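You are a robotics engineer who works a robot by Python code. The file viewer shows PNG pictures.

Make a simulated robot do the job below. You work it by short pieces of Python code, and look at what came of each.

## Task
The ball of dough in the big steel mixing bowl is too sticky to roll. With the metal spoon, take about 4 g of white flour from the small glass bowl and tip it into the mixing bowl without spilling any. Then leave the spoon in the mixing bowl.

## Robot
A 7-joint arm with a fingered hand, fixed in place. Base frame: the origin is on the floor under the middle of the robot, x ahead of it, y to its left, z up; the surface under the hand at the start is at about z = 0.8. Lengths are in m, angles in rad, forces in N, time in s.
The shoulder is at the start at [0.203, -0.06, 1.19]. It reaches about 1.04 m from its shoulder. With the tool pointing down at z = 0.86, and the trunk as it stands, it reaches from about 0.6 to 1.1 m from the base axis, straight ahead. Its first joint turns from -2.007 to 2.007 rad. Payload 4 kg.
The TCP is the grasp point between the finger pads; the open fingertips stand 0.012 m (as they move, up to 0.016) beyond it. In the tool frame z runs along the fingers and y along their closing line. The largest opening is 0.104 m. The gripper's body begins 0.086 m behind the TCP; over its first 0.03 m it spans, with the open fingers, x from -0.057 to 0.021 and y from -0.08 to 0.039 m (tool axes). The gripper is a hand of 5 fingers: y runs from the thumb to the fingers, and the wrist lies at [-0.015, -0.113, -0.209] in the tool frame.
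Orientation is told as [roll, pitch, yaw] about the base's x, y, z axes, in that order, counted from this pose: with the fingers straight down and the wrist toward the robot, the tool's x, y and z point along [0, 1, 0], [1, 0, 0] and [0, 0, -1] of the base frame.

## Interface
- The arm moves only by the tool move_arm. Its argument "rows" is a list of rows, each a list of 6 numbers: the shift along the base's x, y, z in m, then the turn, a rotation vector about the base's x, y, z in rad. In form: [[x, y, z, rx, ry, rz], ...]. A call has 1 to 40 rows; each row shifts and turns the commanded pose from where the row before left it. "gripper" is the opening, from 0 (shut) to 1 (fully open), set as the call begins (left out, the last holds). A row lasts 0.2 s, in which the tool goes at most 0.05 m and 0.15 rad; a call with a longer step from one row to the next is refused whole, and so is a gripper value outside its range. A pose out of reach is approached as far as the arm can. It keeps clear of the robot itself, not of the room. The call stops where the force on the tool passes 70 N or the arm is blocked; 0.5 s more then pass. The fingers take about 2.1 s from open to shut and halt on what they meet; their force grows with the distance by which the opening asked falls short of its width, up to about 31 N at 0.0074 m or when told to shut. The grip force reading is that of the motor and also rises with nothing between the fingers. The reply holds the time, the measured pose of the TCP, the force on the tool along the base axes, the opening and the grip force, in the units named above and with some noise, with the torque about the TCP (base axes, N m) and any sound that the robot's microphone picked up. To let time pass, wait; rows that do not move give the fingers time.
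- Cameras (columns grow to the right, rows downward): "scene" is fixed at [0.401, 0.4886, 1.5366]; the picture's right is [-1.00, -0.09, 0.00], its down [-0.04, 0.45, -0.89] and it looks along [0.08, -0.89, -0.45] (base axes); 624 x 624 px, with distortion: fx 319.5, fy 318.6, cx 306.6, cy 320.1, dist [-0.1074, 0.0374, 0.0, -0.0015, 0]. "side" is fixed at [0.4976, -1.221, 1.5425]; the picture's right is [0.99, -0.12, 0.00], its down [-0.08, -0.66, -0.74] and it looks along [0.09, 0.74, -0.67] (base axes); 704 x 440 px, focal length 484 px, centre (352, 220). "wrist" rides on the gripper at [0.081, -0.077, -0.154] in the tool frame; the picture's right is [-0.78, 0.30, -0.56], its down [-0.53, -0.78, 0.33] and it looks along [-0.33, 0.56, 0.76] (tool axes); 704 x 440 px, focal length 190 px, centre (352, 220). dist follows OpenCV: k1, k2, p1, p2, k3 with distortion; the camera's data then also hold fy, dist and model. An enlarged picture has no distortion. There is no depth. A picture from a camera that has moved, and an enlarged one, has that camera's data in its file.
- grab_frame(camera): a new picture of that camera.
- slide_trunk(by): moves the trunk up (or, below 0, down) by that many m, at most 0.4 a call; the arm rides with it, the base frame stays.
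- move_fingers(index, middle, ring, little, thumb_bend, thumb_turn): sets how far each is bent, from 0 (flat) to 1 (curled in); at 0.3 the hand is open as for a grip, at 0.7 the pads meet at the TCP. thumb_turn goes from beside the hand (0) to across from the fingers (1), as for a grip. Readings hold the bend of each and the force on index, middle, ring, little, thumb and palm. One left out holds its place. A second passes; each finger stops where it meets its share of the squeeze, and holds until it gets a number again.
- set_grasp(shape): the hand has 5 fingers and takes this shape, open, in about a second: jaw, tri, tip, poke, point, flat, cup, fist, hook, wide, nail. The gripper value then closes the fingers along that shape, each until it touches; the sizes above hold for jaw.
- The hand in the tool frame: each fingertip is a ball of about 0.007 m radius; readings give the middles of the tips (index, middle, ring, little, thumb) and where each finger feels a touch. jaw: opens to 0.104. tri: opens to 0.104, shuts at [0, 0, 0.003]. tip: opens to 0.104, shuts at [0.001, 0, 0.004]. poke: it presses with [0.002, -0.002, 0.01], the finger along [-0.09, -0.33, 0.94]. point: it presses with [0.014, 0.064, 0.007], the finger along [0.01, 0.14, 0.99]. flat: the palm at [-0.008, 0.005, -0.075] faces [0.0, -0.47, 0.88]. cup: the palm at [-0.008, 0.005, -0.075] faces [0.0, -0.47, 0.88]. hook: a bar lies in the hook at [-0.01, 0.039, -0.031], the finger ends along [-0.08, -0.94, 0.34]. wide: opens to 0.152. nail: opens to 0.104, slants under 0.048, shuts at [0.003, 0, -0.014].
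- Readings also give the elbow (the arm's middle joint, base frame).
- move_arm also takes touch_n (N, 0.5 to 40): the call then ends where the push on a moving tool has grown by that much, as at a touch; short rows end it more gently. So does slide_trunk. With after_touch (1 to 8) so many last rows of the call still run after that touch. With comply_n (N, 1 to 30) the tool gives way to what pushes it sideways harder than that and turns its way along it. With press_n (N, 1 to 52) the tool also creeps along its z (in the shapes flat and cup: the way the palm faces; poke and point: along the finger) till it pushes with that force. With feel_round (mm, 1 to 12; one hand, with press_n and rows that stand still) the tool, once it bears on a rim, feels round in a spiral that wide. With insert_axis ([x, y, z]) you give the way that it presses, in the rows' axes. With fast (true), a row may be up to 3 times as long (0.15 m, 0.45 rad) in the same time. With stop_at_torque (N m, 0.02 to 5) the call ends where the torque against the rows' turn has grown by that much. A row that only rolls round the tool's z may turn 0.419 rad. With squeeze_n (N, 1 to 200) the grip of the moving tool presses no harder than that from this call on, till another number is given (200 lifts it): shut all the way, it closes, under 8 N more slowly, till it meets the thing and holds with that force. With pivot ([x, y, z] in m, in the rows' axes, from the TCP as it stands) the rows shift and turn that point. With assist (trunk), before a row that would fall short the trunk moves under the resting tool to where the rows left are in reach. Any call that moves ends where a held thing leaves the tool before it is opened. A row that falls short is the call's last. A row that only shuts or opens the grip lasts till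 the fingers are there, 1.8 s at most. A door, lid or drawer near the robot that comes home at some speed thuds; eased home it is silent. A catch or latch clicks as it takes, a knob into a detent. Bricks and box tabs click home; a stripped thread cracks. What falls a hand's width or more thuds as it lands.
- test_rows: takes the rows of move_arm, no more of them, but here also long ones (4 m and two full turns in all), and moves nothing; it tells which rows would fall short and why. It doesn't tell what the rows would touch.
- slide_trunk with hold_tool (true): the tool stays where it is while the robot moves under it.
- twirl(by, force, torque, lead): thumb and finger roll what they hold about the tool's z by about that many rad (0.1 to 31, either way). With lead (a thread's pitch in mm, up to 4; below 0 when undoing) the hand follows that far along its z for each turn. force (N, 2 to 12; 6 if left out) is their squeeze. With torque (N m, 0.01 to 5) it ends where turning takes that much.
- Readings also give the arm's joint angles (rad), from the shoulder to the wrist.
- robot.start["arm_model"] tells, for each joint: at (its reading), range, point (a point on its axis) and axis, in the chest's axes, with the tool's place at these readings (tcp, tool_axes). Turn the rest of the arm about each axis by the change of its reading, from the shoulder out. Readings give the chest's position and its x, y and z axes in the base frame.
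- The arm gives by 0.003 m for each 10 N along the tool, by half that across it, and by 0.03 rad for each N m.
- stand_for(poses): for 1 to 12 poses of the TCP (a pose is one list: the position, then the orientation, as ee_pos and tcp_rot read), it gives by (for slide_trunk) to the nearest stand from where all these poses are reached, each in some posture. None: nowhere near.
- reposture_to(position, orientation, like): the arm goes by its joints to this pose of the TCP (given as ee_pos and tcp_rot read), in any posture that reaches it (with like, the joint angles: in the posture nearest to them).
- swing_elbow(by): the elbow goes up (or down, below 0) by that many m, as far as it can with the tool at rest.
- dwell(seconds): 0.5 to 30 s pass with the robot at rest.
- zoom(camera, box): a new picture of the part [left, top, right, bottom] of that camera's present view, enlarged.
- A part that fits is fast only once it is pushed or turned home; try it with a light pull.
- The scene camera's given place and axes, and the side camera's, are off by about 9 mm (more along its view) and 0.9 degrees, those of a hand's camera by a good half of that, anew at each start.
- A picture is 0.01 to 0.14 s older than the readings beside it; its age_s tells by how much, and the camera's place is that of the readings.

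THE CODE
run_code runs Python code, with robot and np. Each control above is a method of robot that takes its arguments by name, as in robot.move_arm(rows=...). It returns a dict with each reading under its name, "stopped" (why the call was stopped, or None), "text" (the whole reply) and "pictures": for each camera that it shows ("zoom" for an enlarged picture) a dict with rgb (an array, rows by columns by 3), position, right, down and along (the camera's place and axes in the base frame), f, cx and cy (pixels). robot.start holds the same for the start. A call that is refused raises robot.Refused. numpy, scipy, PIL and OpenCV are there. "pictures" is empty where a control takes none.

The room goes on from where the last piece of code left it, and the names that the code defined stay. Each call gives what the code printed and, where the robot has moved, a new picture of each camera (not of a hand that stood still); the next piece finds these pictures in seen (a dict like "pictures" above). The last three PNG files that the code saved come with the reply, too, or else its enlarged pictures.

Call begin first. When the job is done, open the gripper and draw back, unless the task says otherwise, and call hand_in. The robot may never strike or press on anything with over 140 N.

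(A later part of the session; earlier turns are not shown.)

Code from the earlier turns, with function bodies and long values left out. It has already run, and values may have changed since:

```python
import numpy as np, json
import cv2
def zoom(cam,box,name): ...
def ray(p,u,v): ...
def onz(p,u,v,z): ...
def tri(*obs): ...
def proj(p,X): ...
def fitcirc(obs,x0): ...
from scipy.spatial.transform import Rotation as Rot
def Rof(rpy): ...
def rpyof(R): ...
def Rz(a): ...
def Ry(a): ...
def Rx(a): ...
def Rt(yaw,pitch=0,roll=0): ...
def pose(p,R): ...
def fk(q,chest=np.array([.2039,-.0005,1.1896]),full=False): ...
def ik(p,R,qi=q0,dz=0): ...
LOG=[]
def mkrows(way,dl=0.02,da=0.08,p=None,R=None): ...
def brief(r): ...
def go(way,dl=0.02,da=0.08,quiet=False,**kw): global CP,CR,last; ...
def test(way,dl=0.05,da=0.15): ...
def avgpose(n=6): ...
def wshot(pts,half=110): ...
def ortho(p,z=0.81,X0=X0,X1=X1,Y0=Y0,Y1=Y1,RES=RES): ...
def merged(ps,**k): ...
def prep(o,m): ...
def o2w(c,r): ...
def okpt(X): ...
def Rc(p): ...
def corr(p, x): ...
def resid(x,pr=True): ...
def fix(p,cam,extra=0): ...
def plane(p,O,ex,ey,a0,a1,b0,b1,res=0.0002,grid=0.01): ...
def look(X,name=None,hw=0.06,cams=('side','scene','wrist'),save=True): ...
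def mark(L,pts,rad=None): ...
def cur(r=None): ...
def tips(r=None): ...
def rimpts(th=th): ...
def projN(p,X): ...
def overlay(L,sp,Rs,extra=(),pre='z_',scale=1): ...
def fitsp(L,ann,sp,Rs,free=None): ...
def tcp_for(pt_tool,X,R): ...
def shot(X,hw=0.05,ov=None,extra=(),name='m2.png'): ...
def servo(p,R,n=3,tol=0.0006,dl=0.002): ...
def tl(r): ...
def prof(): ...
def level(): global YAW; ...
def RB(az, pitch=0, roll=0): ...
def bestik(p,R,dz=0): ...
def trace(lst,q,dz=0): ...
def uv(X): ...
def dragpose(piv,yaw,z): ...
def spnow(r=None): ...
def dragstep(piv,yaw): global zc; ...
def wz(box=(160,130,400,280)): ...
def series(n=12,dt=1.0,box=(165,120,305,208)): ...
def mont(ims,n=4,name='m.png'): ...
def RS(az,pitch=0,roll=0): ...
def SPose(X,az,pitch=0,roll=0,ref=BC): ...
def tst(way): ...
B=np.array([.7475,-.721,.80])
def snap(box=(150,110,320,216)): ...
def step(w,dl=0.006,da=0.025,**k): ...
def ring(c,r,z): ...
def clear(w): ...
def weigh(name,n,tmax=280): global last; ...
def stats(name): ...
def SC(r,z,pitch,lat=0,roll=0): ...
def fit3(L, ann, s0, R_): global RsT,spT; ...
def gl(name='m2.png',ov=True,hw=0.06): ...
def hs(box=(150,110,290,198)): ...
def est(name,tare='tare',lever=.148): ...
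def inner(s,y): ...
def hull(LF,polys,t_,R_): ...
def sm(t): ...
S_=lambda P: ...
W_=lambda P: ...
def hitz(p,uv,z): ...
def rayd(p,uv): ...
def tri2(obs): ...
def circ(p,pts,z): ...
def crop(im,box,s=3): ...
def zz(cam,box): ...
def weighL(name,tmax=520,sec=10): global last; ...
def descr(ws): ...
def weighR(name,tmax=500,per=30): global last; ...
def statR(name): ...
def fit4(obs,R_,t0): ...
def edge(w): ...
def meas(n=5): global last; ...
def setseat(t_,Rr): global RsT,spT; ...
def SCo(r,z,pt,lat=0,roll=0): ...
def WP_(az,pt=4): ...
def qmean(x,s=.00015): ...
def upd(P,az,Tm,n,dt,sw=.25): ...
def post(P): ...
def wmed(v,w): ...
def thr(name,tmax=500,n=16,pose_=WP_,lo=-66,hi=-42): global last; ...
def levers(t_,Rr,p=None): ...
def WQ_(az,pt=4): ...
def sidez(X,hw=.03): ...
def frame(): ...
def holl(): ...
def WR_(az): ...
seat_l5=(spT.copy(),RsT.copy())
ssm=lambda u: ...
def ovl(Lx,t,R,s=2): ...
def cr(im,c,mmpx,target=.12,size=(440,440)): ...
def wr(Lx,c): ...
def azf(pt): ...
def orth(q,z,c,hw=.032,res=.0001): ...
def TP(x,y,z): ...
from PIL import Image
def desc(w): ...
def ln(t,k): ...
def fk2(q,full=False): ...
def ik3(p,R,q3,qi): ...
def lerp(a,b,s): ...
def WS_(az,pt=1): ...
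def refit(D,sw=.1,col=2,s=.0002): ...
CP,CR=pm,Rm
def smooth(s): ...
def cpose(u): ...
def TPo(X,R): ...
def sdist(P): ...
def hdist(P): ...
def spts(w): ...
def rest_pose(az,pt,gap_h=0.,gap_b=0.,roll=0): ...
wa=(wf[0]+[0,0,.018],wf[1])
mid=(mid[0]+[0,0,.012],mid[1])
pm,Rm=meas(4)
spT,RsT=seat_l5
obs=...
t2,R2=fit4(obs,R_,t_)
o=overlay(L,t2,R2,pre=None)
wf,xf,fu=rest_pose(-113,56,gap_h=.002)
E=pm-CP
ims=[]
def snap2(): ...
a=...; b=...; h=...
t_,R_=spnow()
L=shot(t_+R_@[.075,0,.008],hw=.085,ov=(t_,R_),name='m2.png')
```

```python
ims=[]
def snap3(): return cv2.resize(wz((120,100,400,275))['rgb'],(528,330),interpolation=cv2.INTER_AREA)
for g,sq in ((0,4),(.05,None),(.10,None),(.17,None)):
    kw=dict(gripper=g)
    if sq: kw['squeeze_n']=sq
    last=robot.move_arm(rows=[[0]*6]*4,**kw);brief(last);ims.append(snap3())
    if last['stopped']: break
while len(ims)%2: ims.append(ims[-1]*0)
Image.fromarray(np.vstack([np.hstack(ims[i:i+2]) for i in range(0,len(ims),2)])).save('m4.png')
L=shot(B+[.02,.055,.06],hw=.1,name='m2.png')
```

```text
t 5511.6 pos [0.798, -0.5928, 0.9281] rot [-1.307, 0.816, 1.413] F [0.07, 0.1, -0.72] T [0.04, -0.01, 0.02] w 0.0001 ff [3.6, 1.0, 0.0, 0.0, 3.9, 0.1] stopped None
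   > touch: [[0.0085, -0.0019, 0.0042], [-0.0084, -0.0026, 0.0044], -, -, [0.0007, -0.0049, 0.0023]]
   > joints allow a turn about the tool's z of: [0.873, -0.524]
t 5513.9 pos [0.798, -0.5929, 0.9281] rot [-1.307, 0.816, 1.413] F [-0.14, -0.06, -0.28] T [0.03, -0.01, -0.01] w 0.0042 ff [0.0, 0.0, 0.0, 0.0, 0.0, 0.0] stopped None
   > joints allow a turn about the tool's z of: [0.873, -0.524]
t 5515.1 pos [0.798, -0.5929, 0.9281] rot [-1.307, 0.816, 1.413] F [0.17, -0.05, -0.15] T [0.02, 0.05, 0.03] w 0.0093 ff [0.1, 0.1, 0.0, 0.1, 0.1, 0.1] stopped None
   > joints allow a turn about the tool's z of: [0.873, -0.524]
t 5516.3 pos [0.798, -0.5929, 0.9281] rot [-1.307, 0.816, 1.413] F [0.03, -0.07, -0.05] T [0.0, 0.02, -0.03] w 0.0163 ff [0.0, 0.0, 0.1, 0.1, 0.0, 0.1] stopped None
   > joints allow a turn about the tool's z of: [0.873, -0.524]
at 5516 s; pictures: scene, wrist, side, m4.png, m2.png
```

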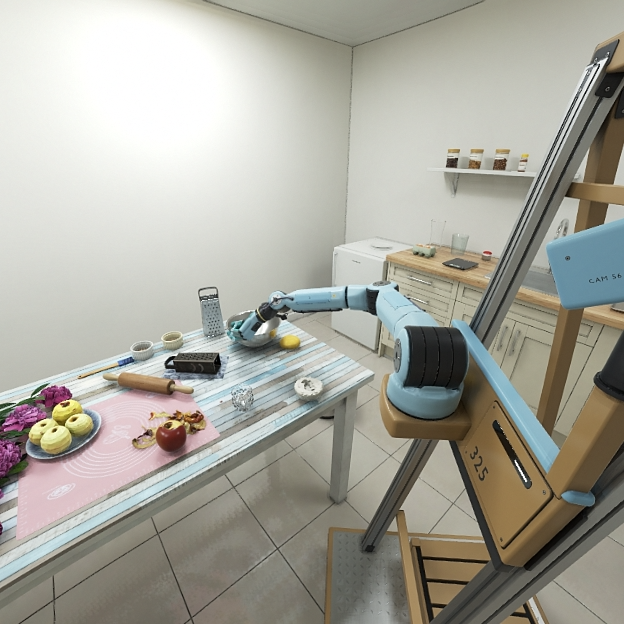

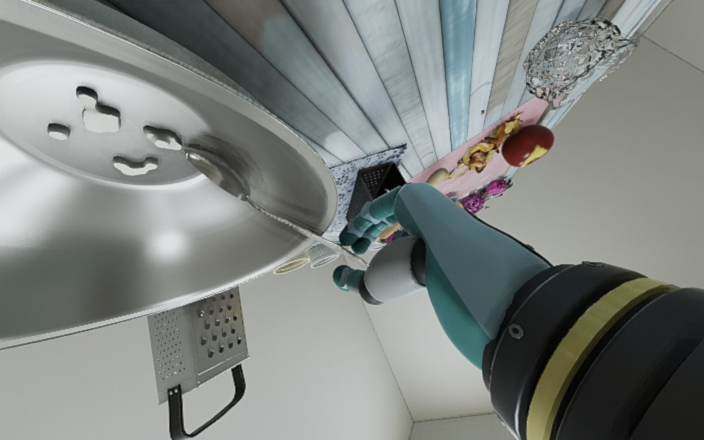

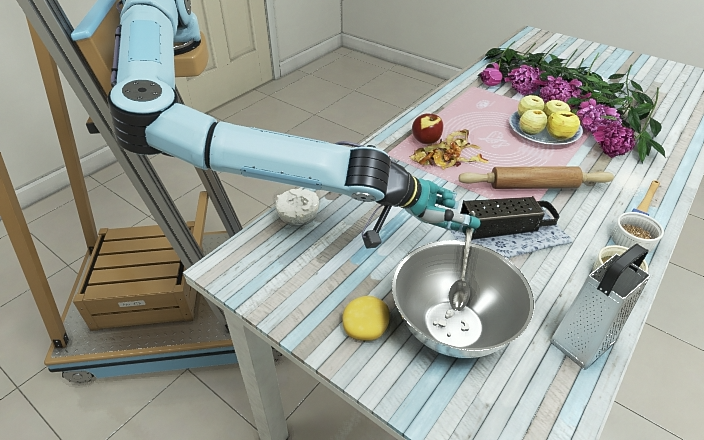

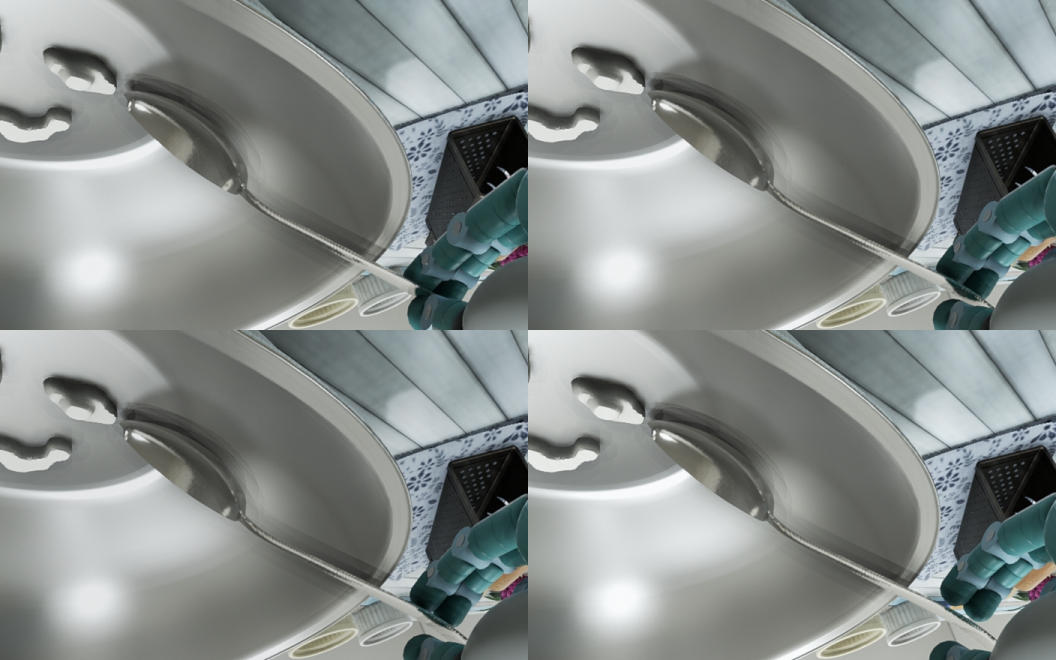

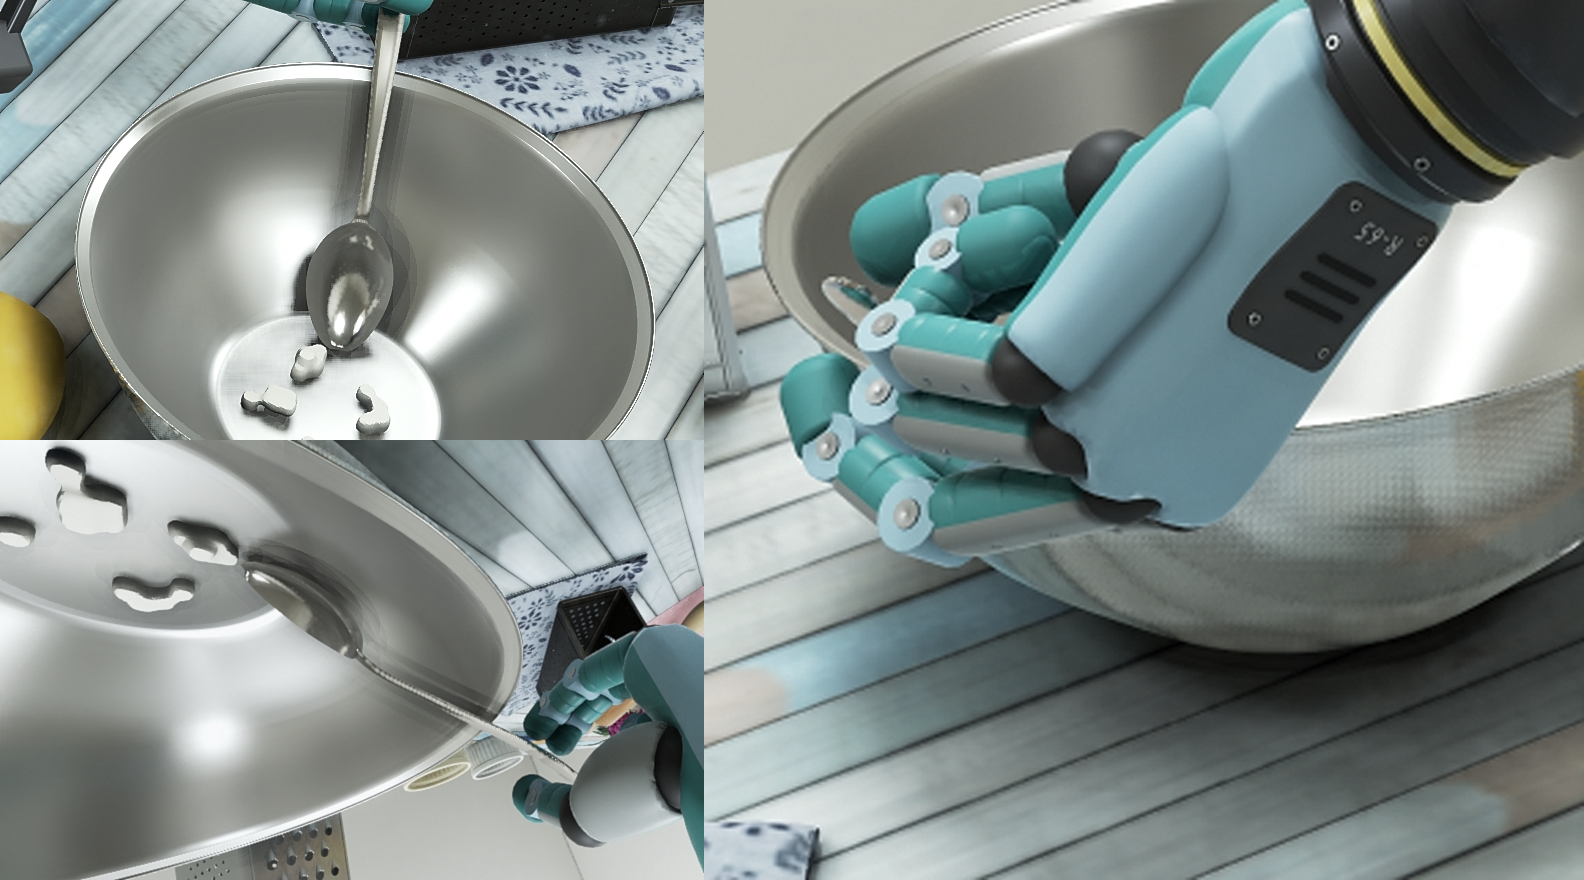

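```python
last=robot.move_arm(rows=[[0]*6]*4,gripper=.27);brief(last)
azr=np.radians(-111);out=-np.array([np.cos(azr),np.sin(azr),0]);dv=out*np.cos(np.radians(52))+np.array([0,0,1])*np.sin(np.radians(52))
p0=CP.copy();ims=[snap3()]
way=[(p0+dv*d,CR) for d in (.02,.04,.065)]
test(way+[(p0+dv*.065+[0,0,.08],CR)])
for w in way:
    r=step(w,dl=.004,da=.02);ims.append(snap3());print(r['finger forces'])
    if r['stopped'] or max(r['finger forces'])>.5: break
while len(ims)%2: ims.append(ims[-1]*0)
Image.fromarray(np.vstack([np.hstack(ims[i:i+2]) for i in range(0,len(ims),2)])).save('m4.png')
```

```text
t 5517.7 pos [0.798, -0.5929, 0.9281] rot [-1.307, 0.816, 1.413] F [-0.33, 0.06, -0.21] T [0.0, 0.04, 0.0] w 0.026 ff [0.1, 0.0, 0.0, 0.0, 0.0, 0.0] stopped None
   > joints allow a turn about the tool's z of: [0.873, -0.524]
every row is in reach
fingertips at the last pose, as now bent (base frame): [[0.816, -0.548, 1.038], [0.822, -0.537, 1.05], [0.77, -0.525, 1.091], [0.768, -0.517, 1.101], [0.814, -0.57, 1.075]]
5519.2 err [-2.  1. -0.] q [1.571, 1.641, 1.389, 1.414, 2.061, -0.515, 0.288] ff [0.1, 0.0, 0.1] None
[0.1, 0.0, 0.1, 0.0, 0.1, 0.1]
5520.7 err [-1.  2.  0.] q [1.567, 1.581, 1.365, 1.459, 2.079, -0.483, 0.337] ff [0.0, 0.1, 0.0] None
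[0.0, 0.1, 0.1, 0.0, 0.0, 0.0]
5522.4 err [-1.  2.  1.] q [1.56, 1.529, 1.353, 1.503, 2.07, -0.456, 0.407] ff [0.0, 0.0, 0.0] None
[0.0, 0.0, 0.0, 0.0, 0.0, 0.0]
at 5522 s; pictures: scene, wrist, side, m4.png
```

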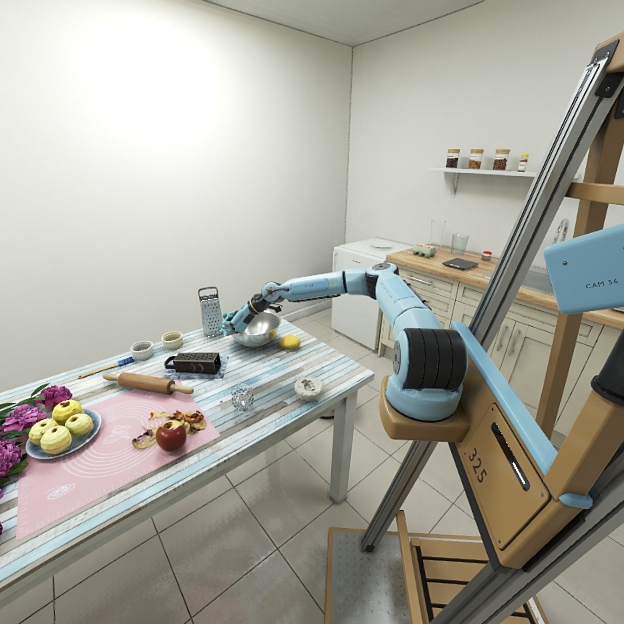

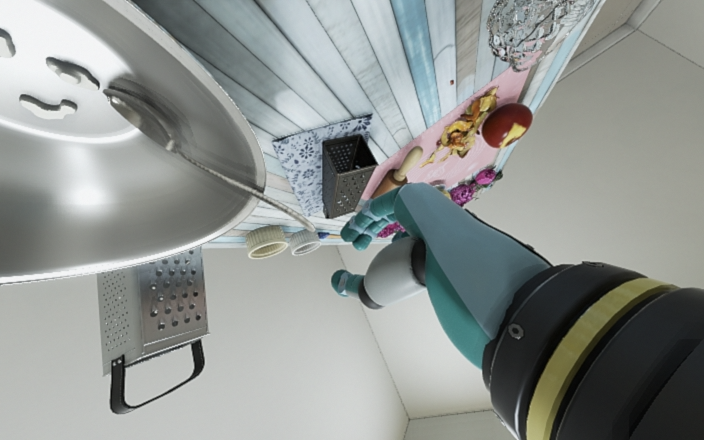

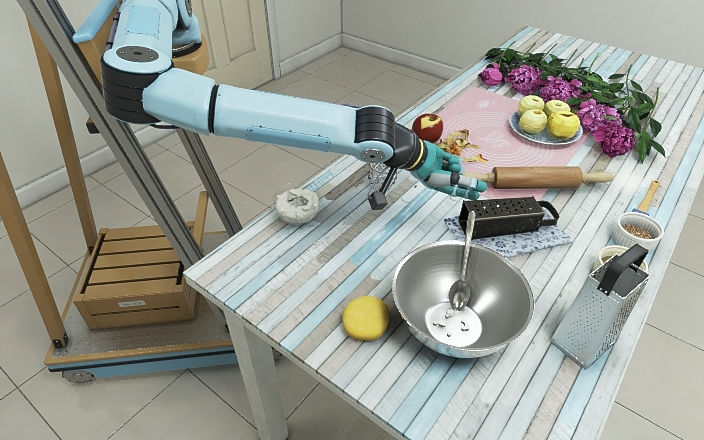

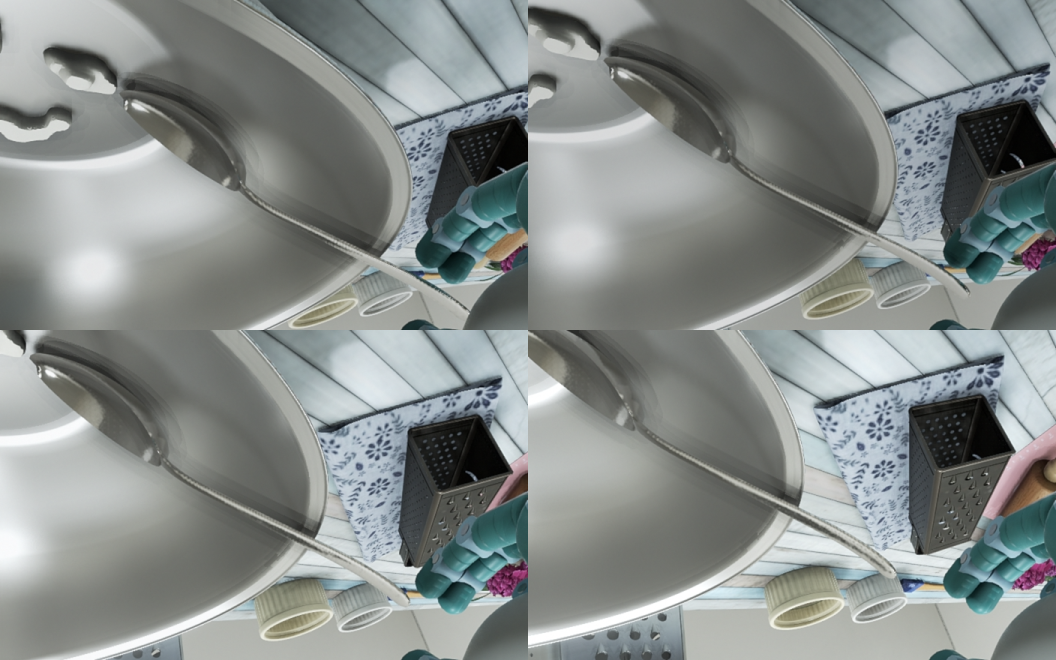

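```python
way=[(CP+[0,.02,.10],CR),(CP+[-.08,.12,.17],CR)]
test(way)
step(way[0],dl=.01,da=.05);step(way[1],dl=.012,da=.05,gripper=1.0)
La=look(B+[.01,.03,.05],hw=.12,save=False)
last=robot.dwell(seconds=30);brief(last)
Lb=look(B+[.01,.03,.05],hw=.12,save=False)
Image.fromarray(np.hstack([np.vstack([La['side']['rgb'],Lb['side']['rgb']]),cv2.resize(Lb['scene']['rgb'],(880,880))])).save('m2.png')
s1=robot.grab_frame(camera='side')['pictures']['side']['rgb'];c1=robot.grab_frame(camera='scene')['pictures']['scene']['rgb']
s0=robot.start['pictures']['side']['rgb'];c0=robot.start['pictures']['scene']['rgb']
def dif(a,b):
    a=cv2.GaussianBlur(a,(0,0),1).astype('f4');b=cv2.GaussianBlur(b,(0,0),1).astype('f4');b*=a.mean((0,1))/b.mean((0,1));return np.clip(np.abs(a-b)*4,0,255).astype('u1')
Image.fromarray(np.vstack([np.hstack([s0,s1]),np.hstack([dif(s0,s1),cv2.resize(dif(c0,c1)[270:520,0:400],(704,440))])])).save('m4.png')
```

```text
every row is in reach
fingertips at the last pose, as now bent (base frame): [[0.737, -0.427, 1.129], [0.743, -0.416, 1.14], [0.69, -0.404, 1.182], [0.688, -0.396, 1.191], [0.734, -0.45, 1.165]]
5525.1 err [-2.  0.  0.] q [1.578, 1.374, 1.414, 1.571, 2.119, -0.501, 0.518] ff [0.1, 0.0, 0.0] None
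5528.1 err [-1.  2. -2.] q [1.77, 1.08, 1.421, 1.997, 2.093, -0.302, 0.81] ff [0.1, 0.1, 0.1] None
t 5558.1 pos [0.7337, -0.4347, 1.1488] rot [-1.309, 0.816, 1.413] F [-0.01, -0.01, 0.03] T [-0.01, -0.01, -0.02] w 0.103 ff [0.1, 0.1, 0.0, 0.0, 0.1, 0.1] stopped None
at 5558 s; pictures: scene, wrist, side, m2.png, m4.png
```

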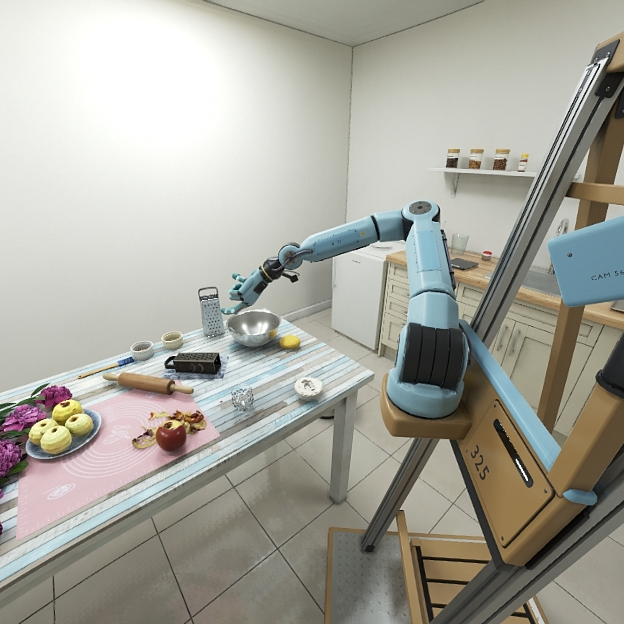

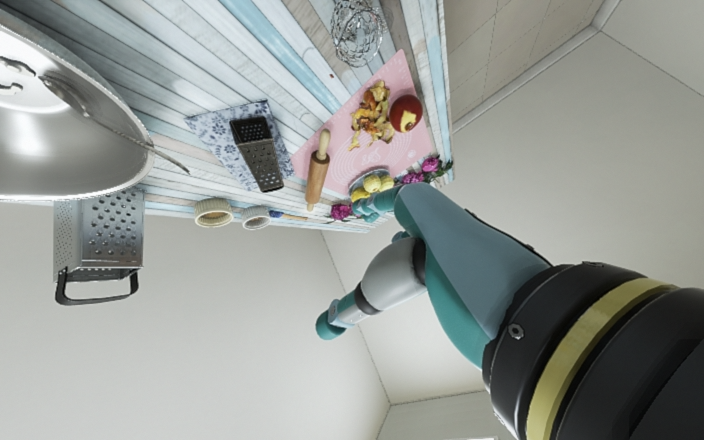

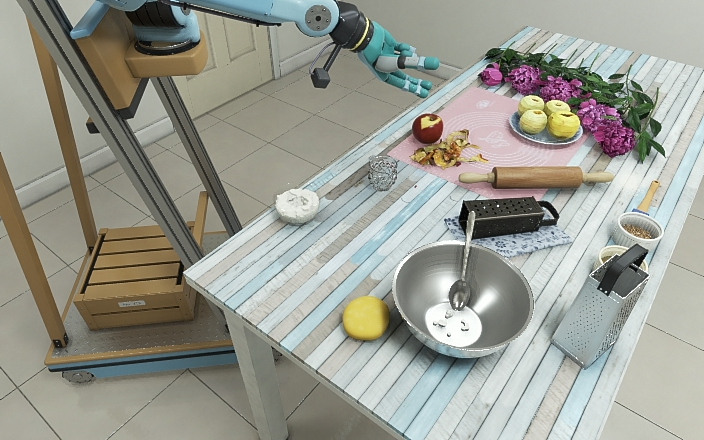

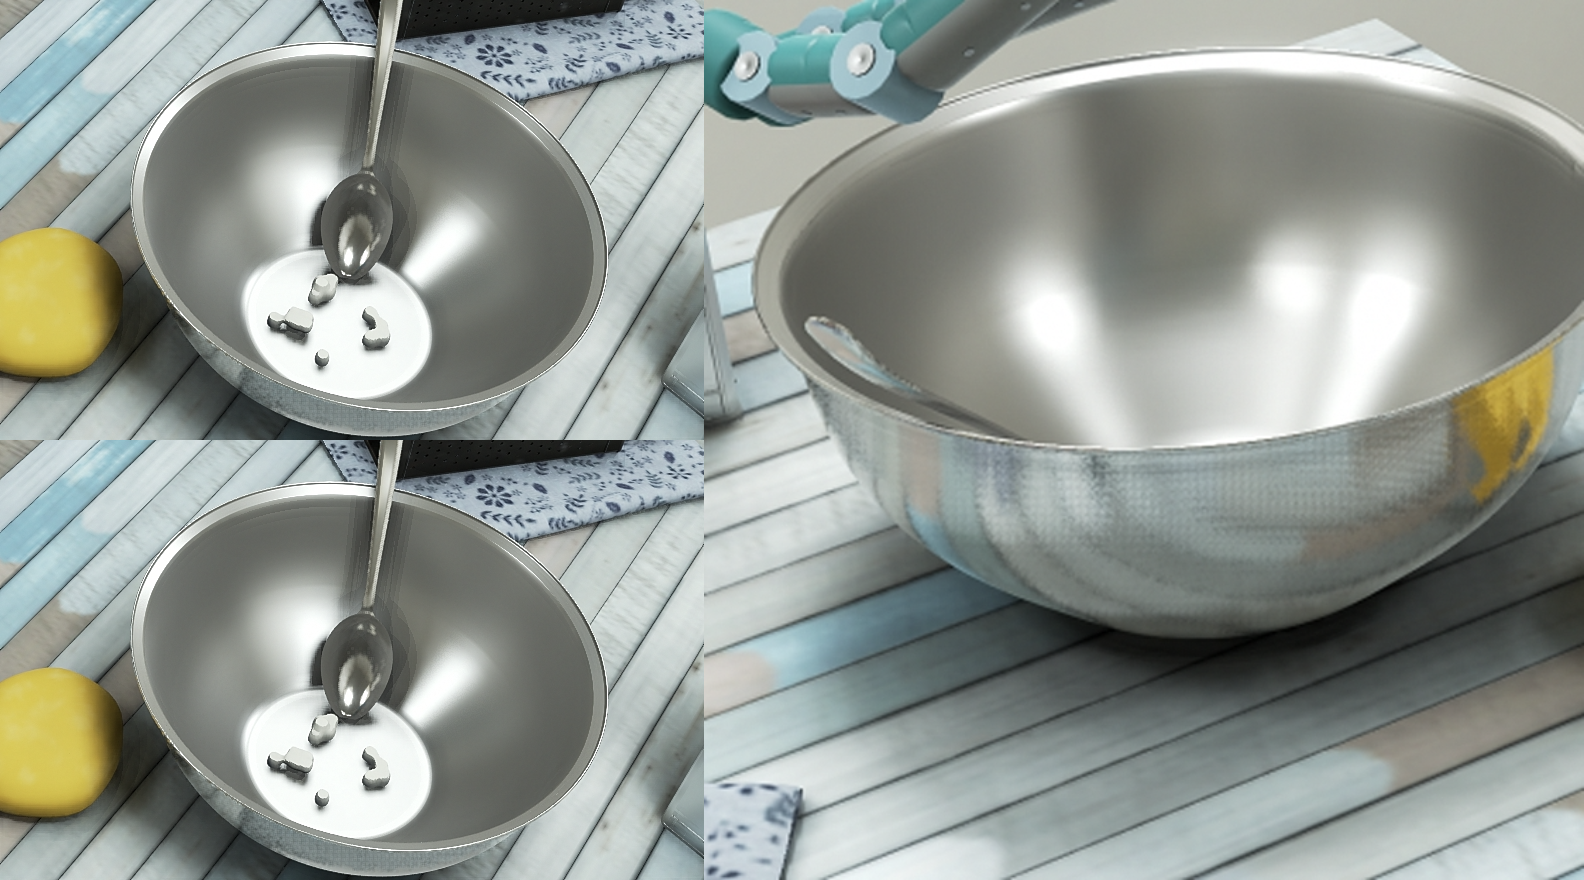

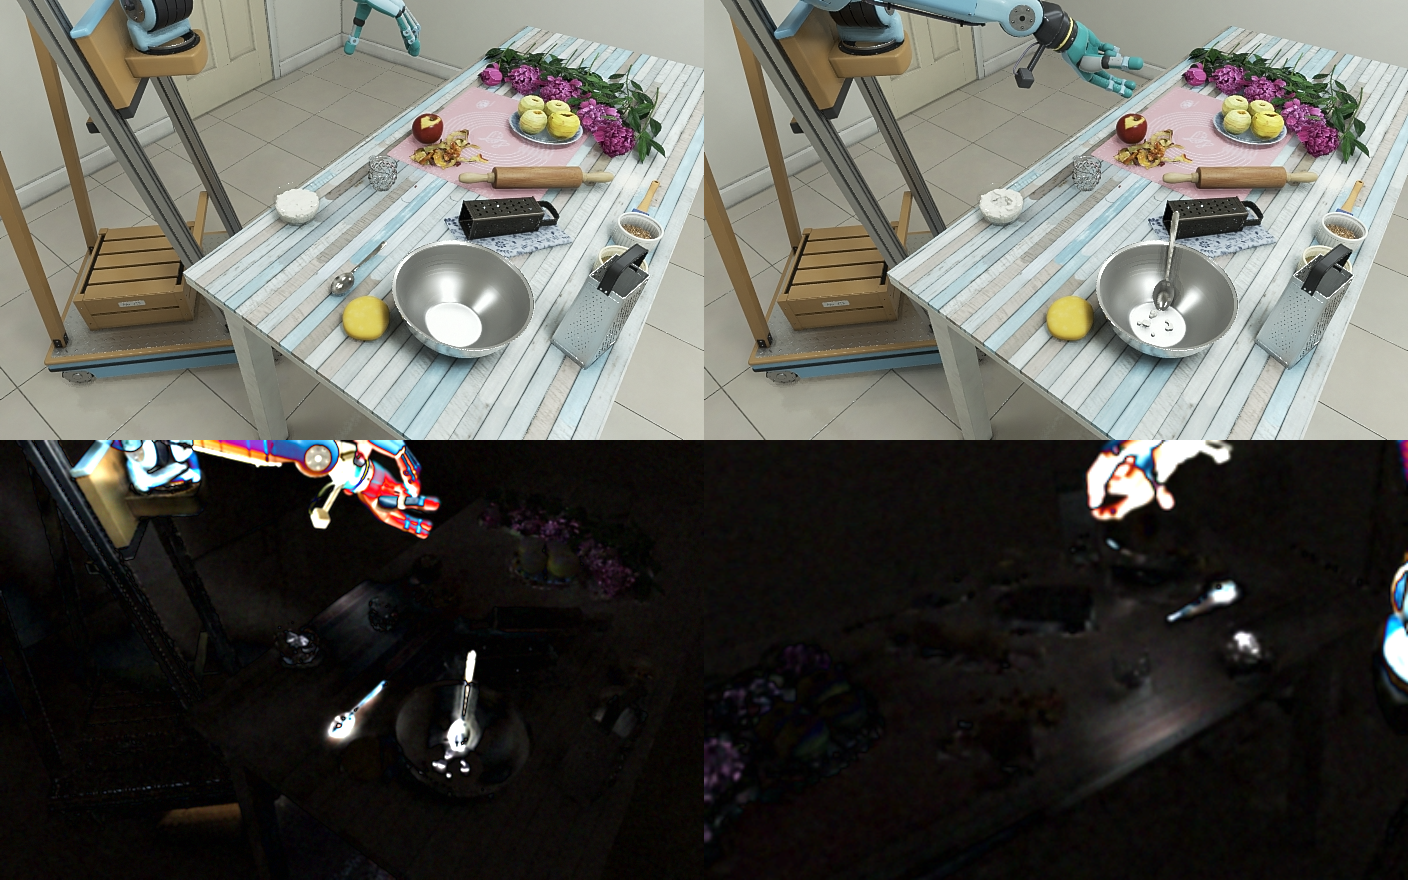

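```python
a=zz('side',[236,160,396,260]);b=zz('side',[300,195,460,295]);c=zz('scene',[262,345,342,425]);d=zz('scene',[222,318,312,408])
Image.fromarray(np.vstack([np.hstack([a,b]),np.hstack([cv2.resize(c,(704,704)),cv2.resize(d,(704,704))])])).save('m2.png')
print([l for t in LOG[-80:] for l in t.split('\n') if 'sound' in l.lower() or 'thud' in l.lower()])
```

```text
[]
at 5558 s; pictures: m2.png
```

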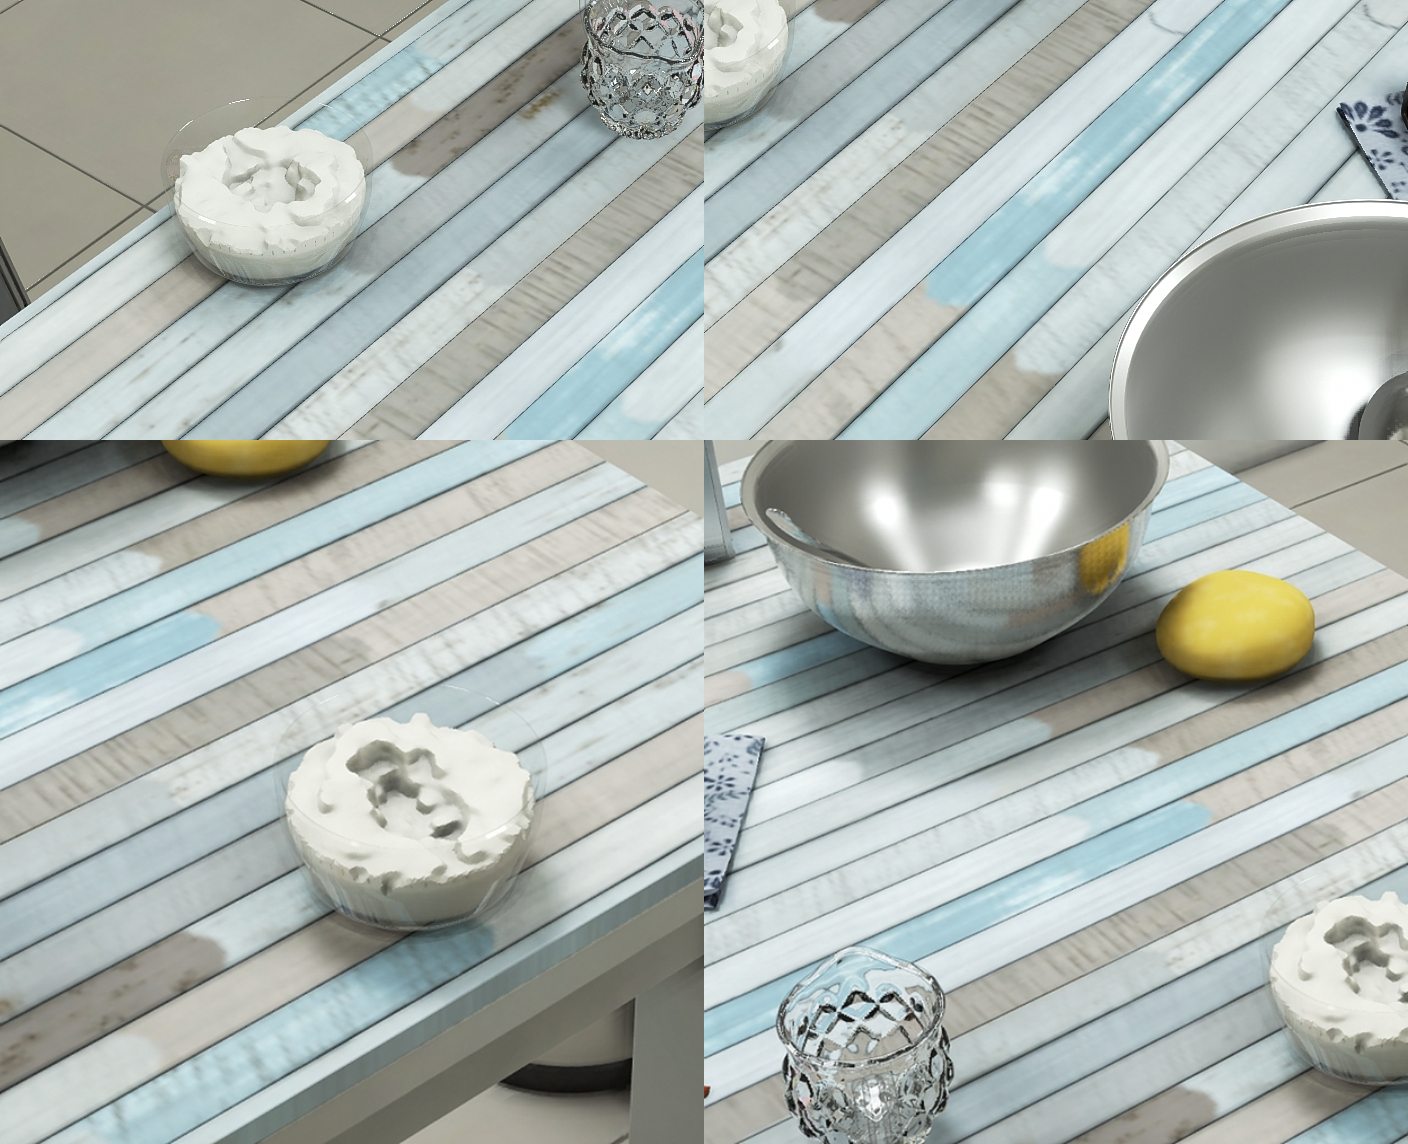

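Request:
hand_in()

```text
Handed in.
```

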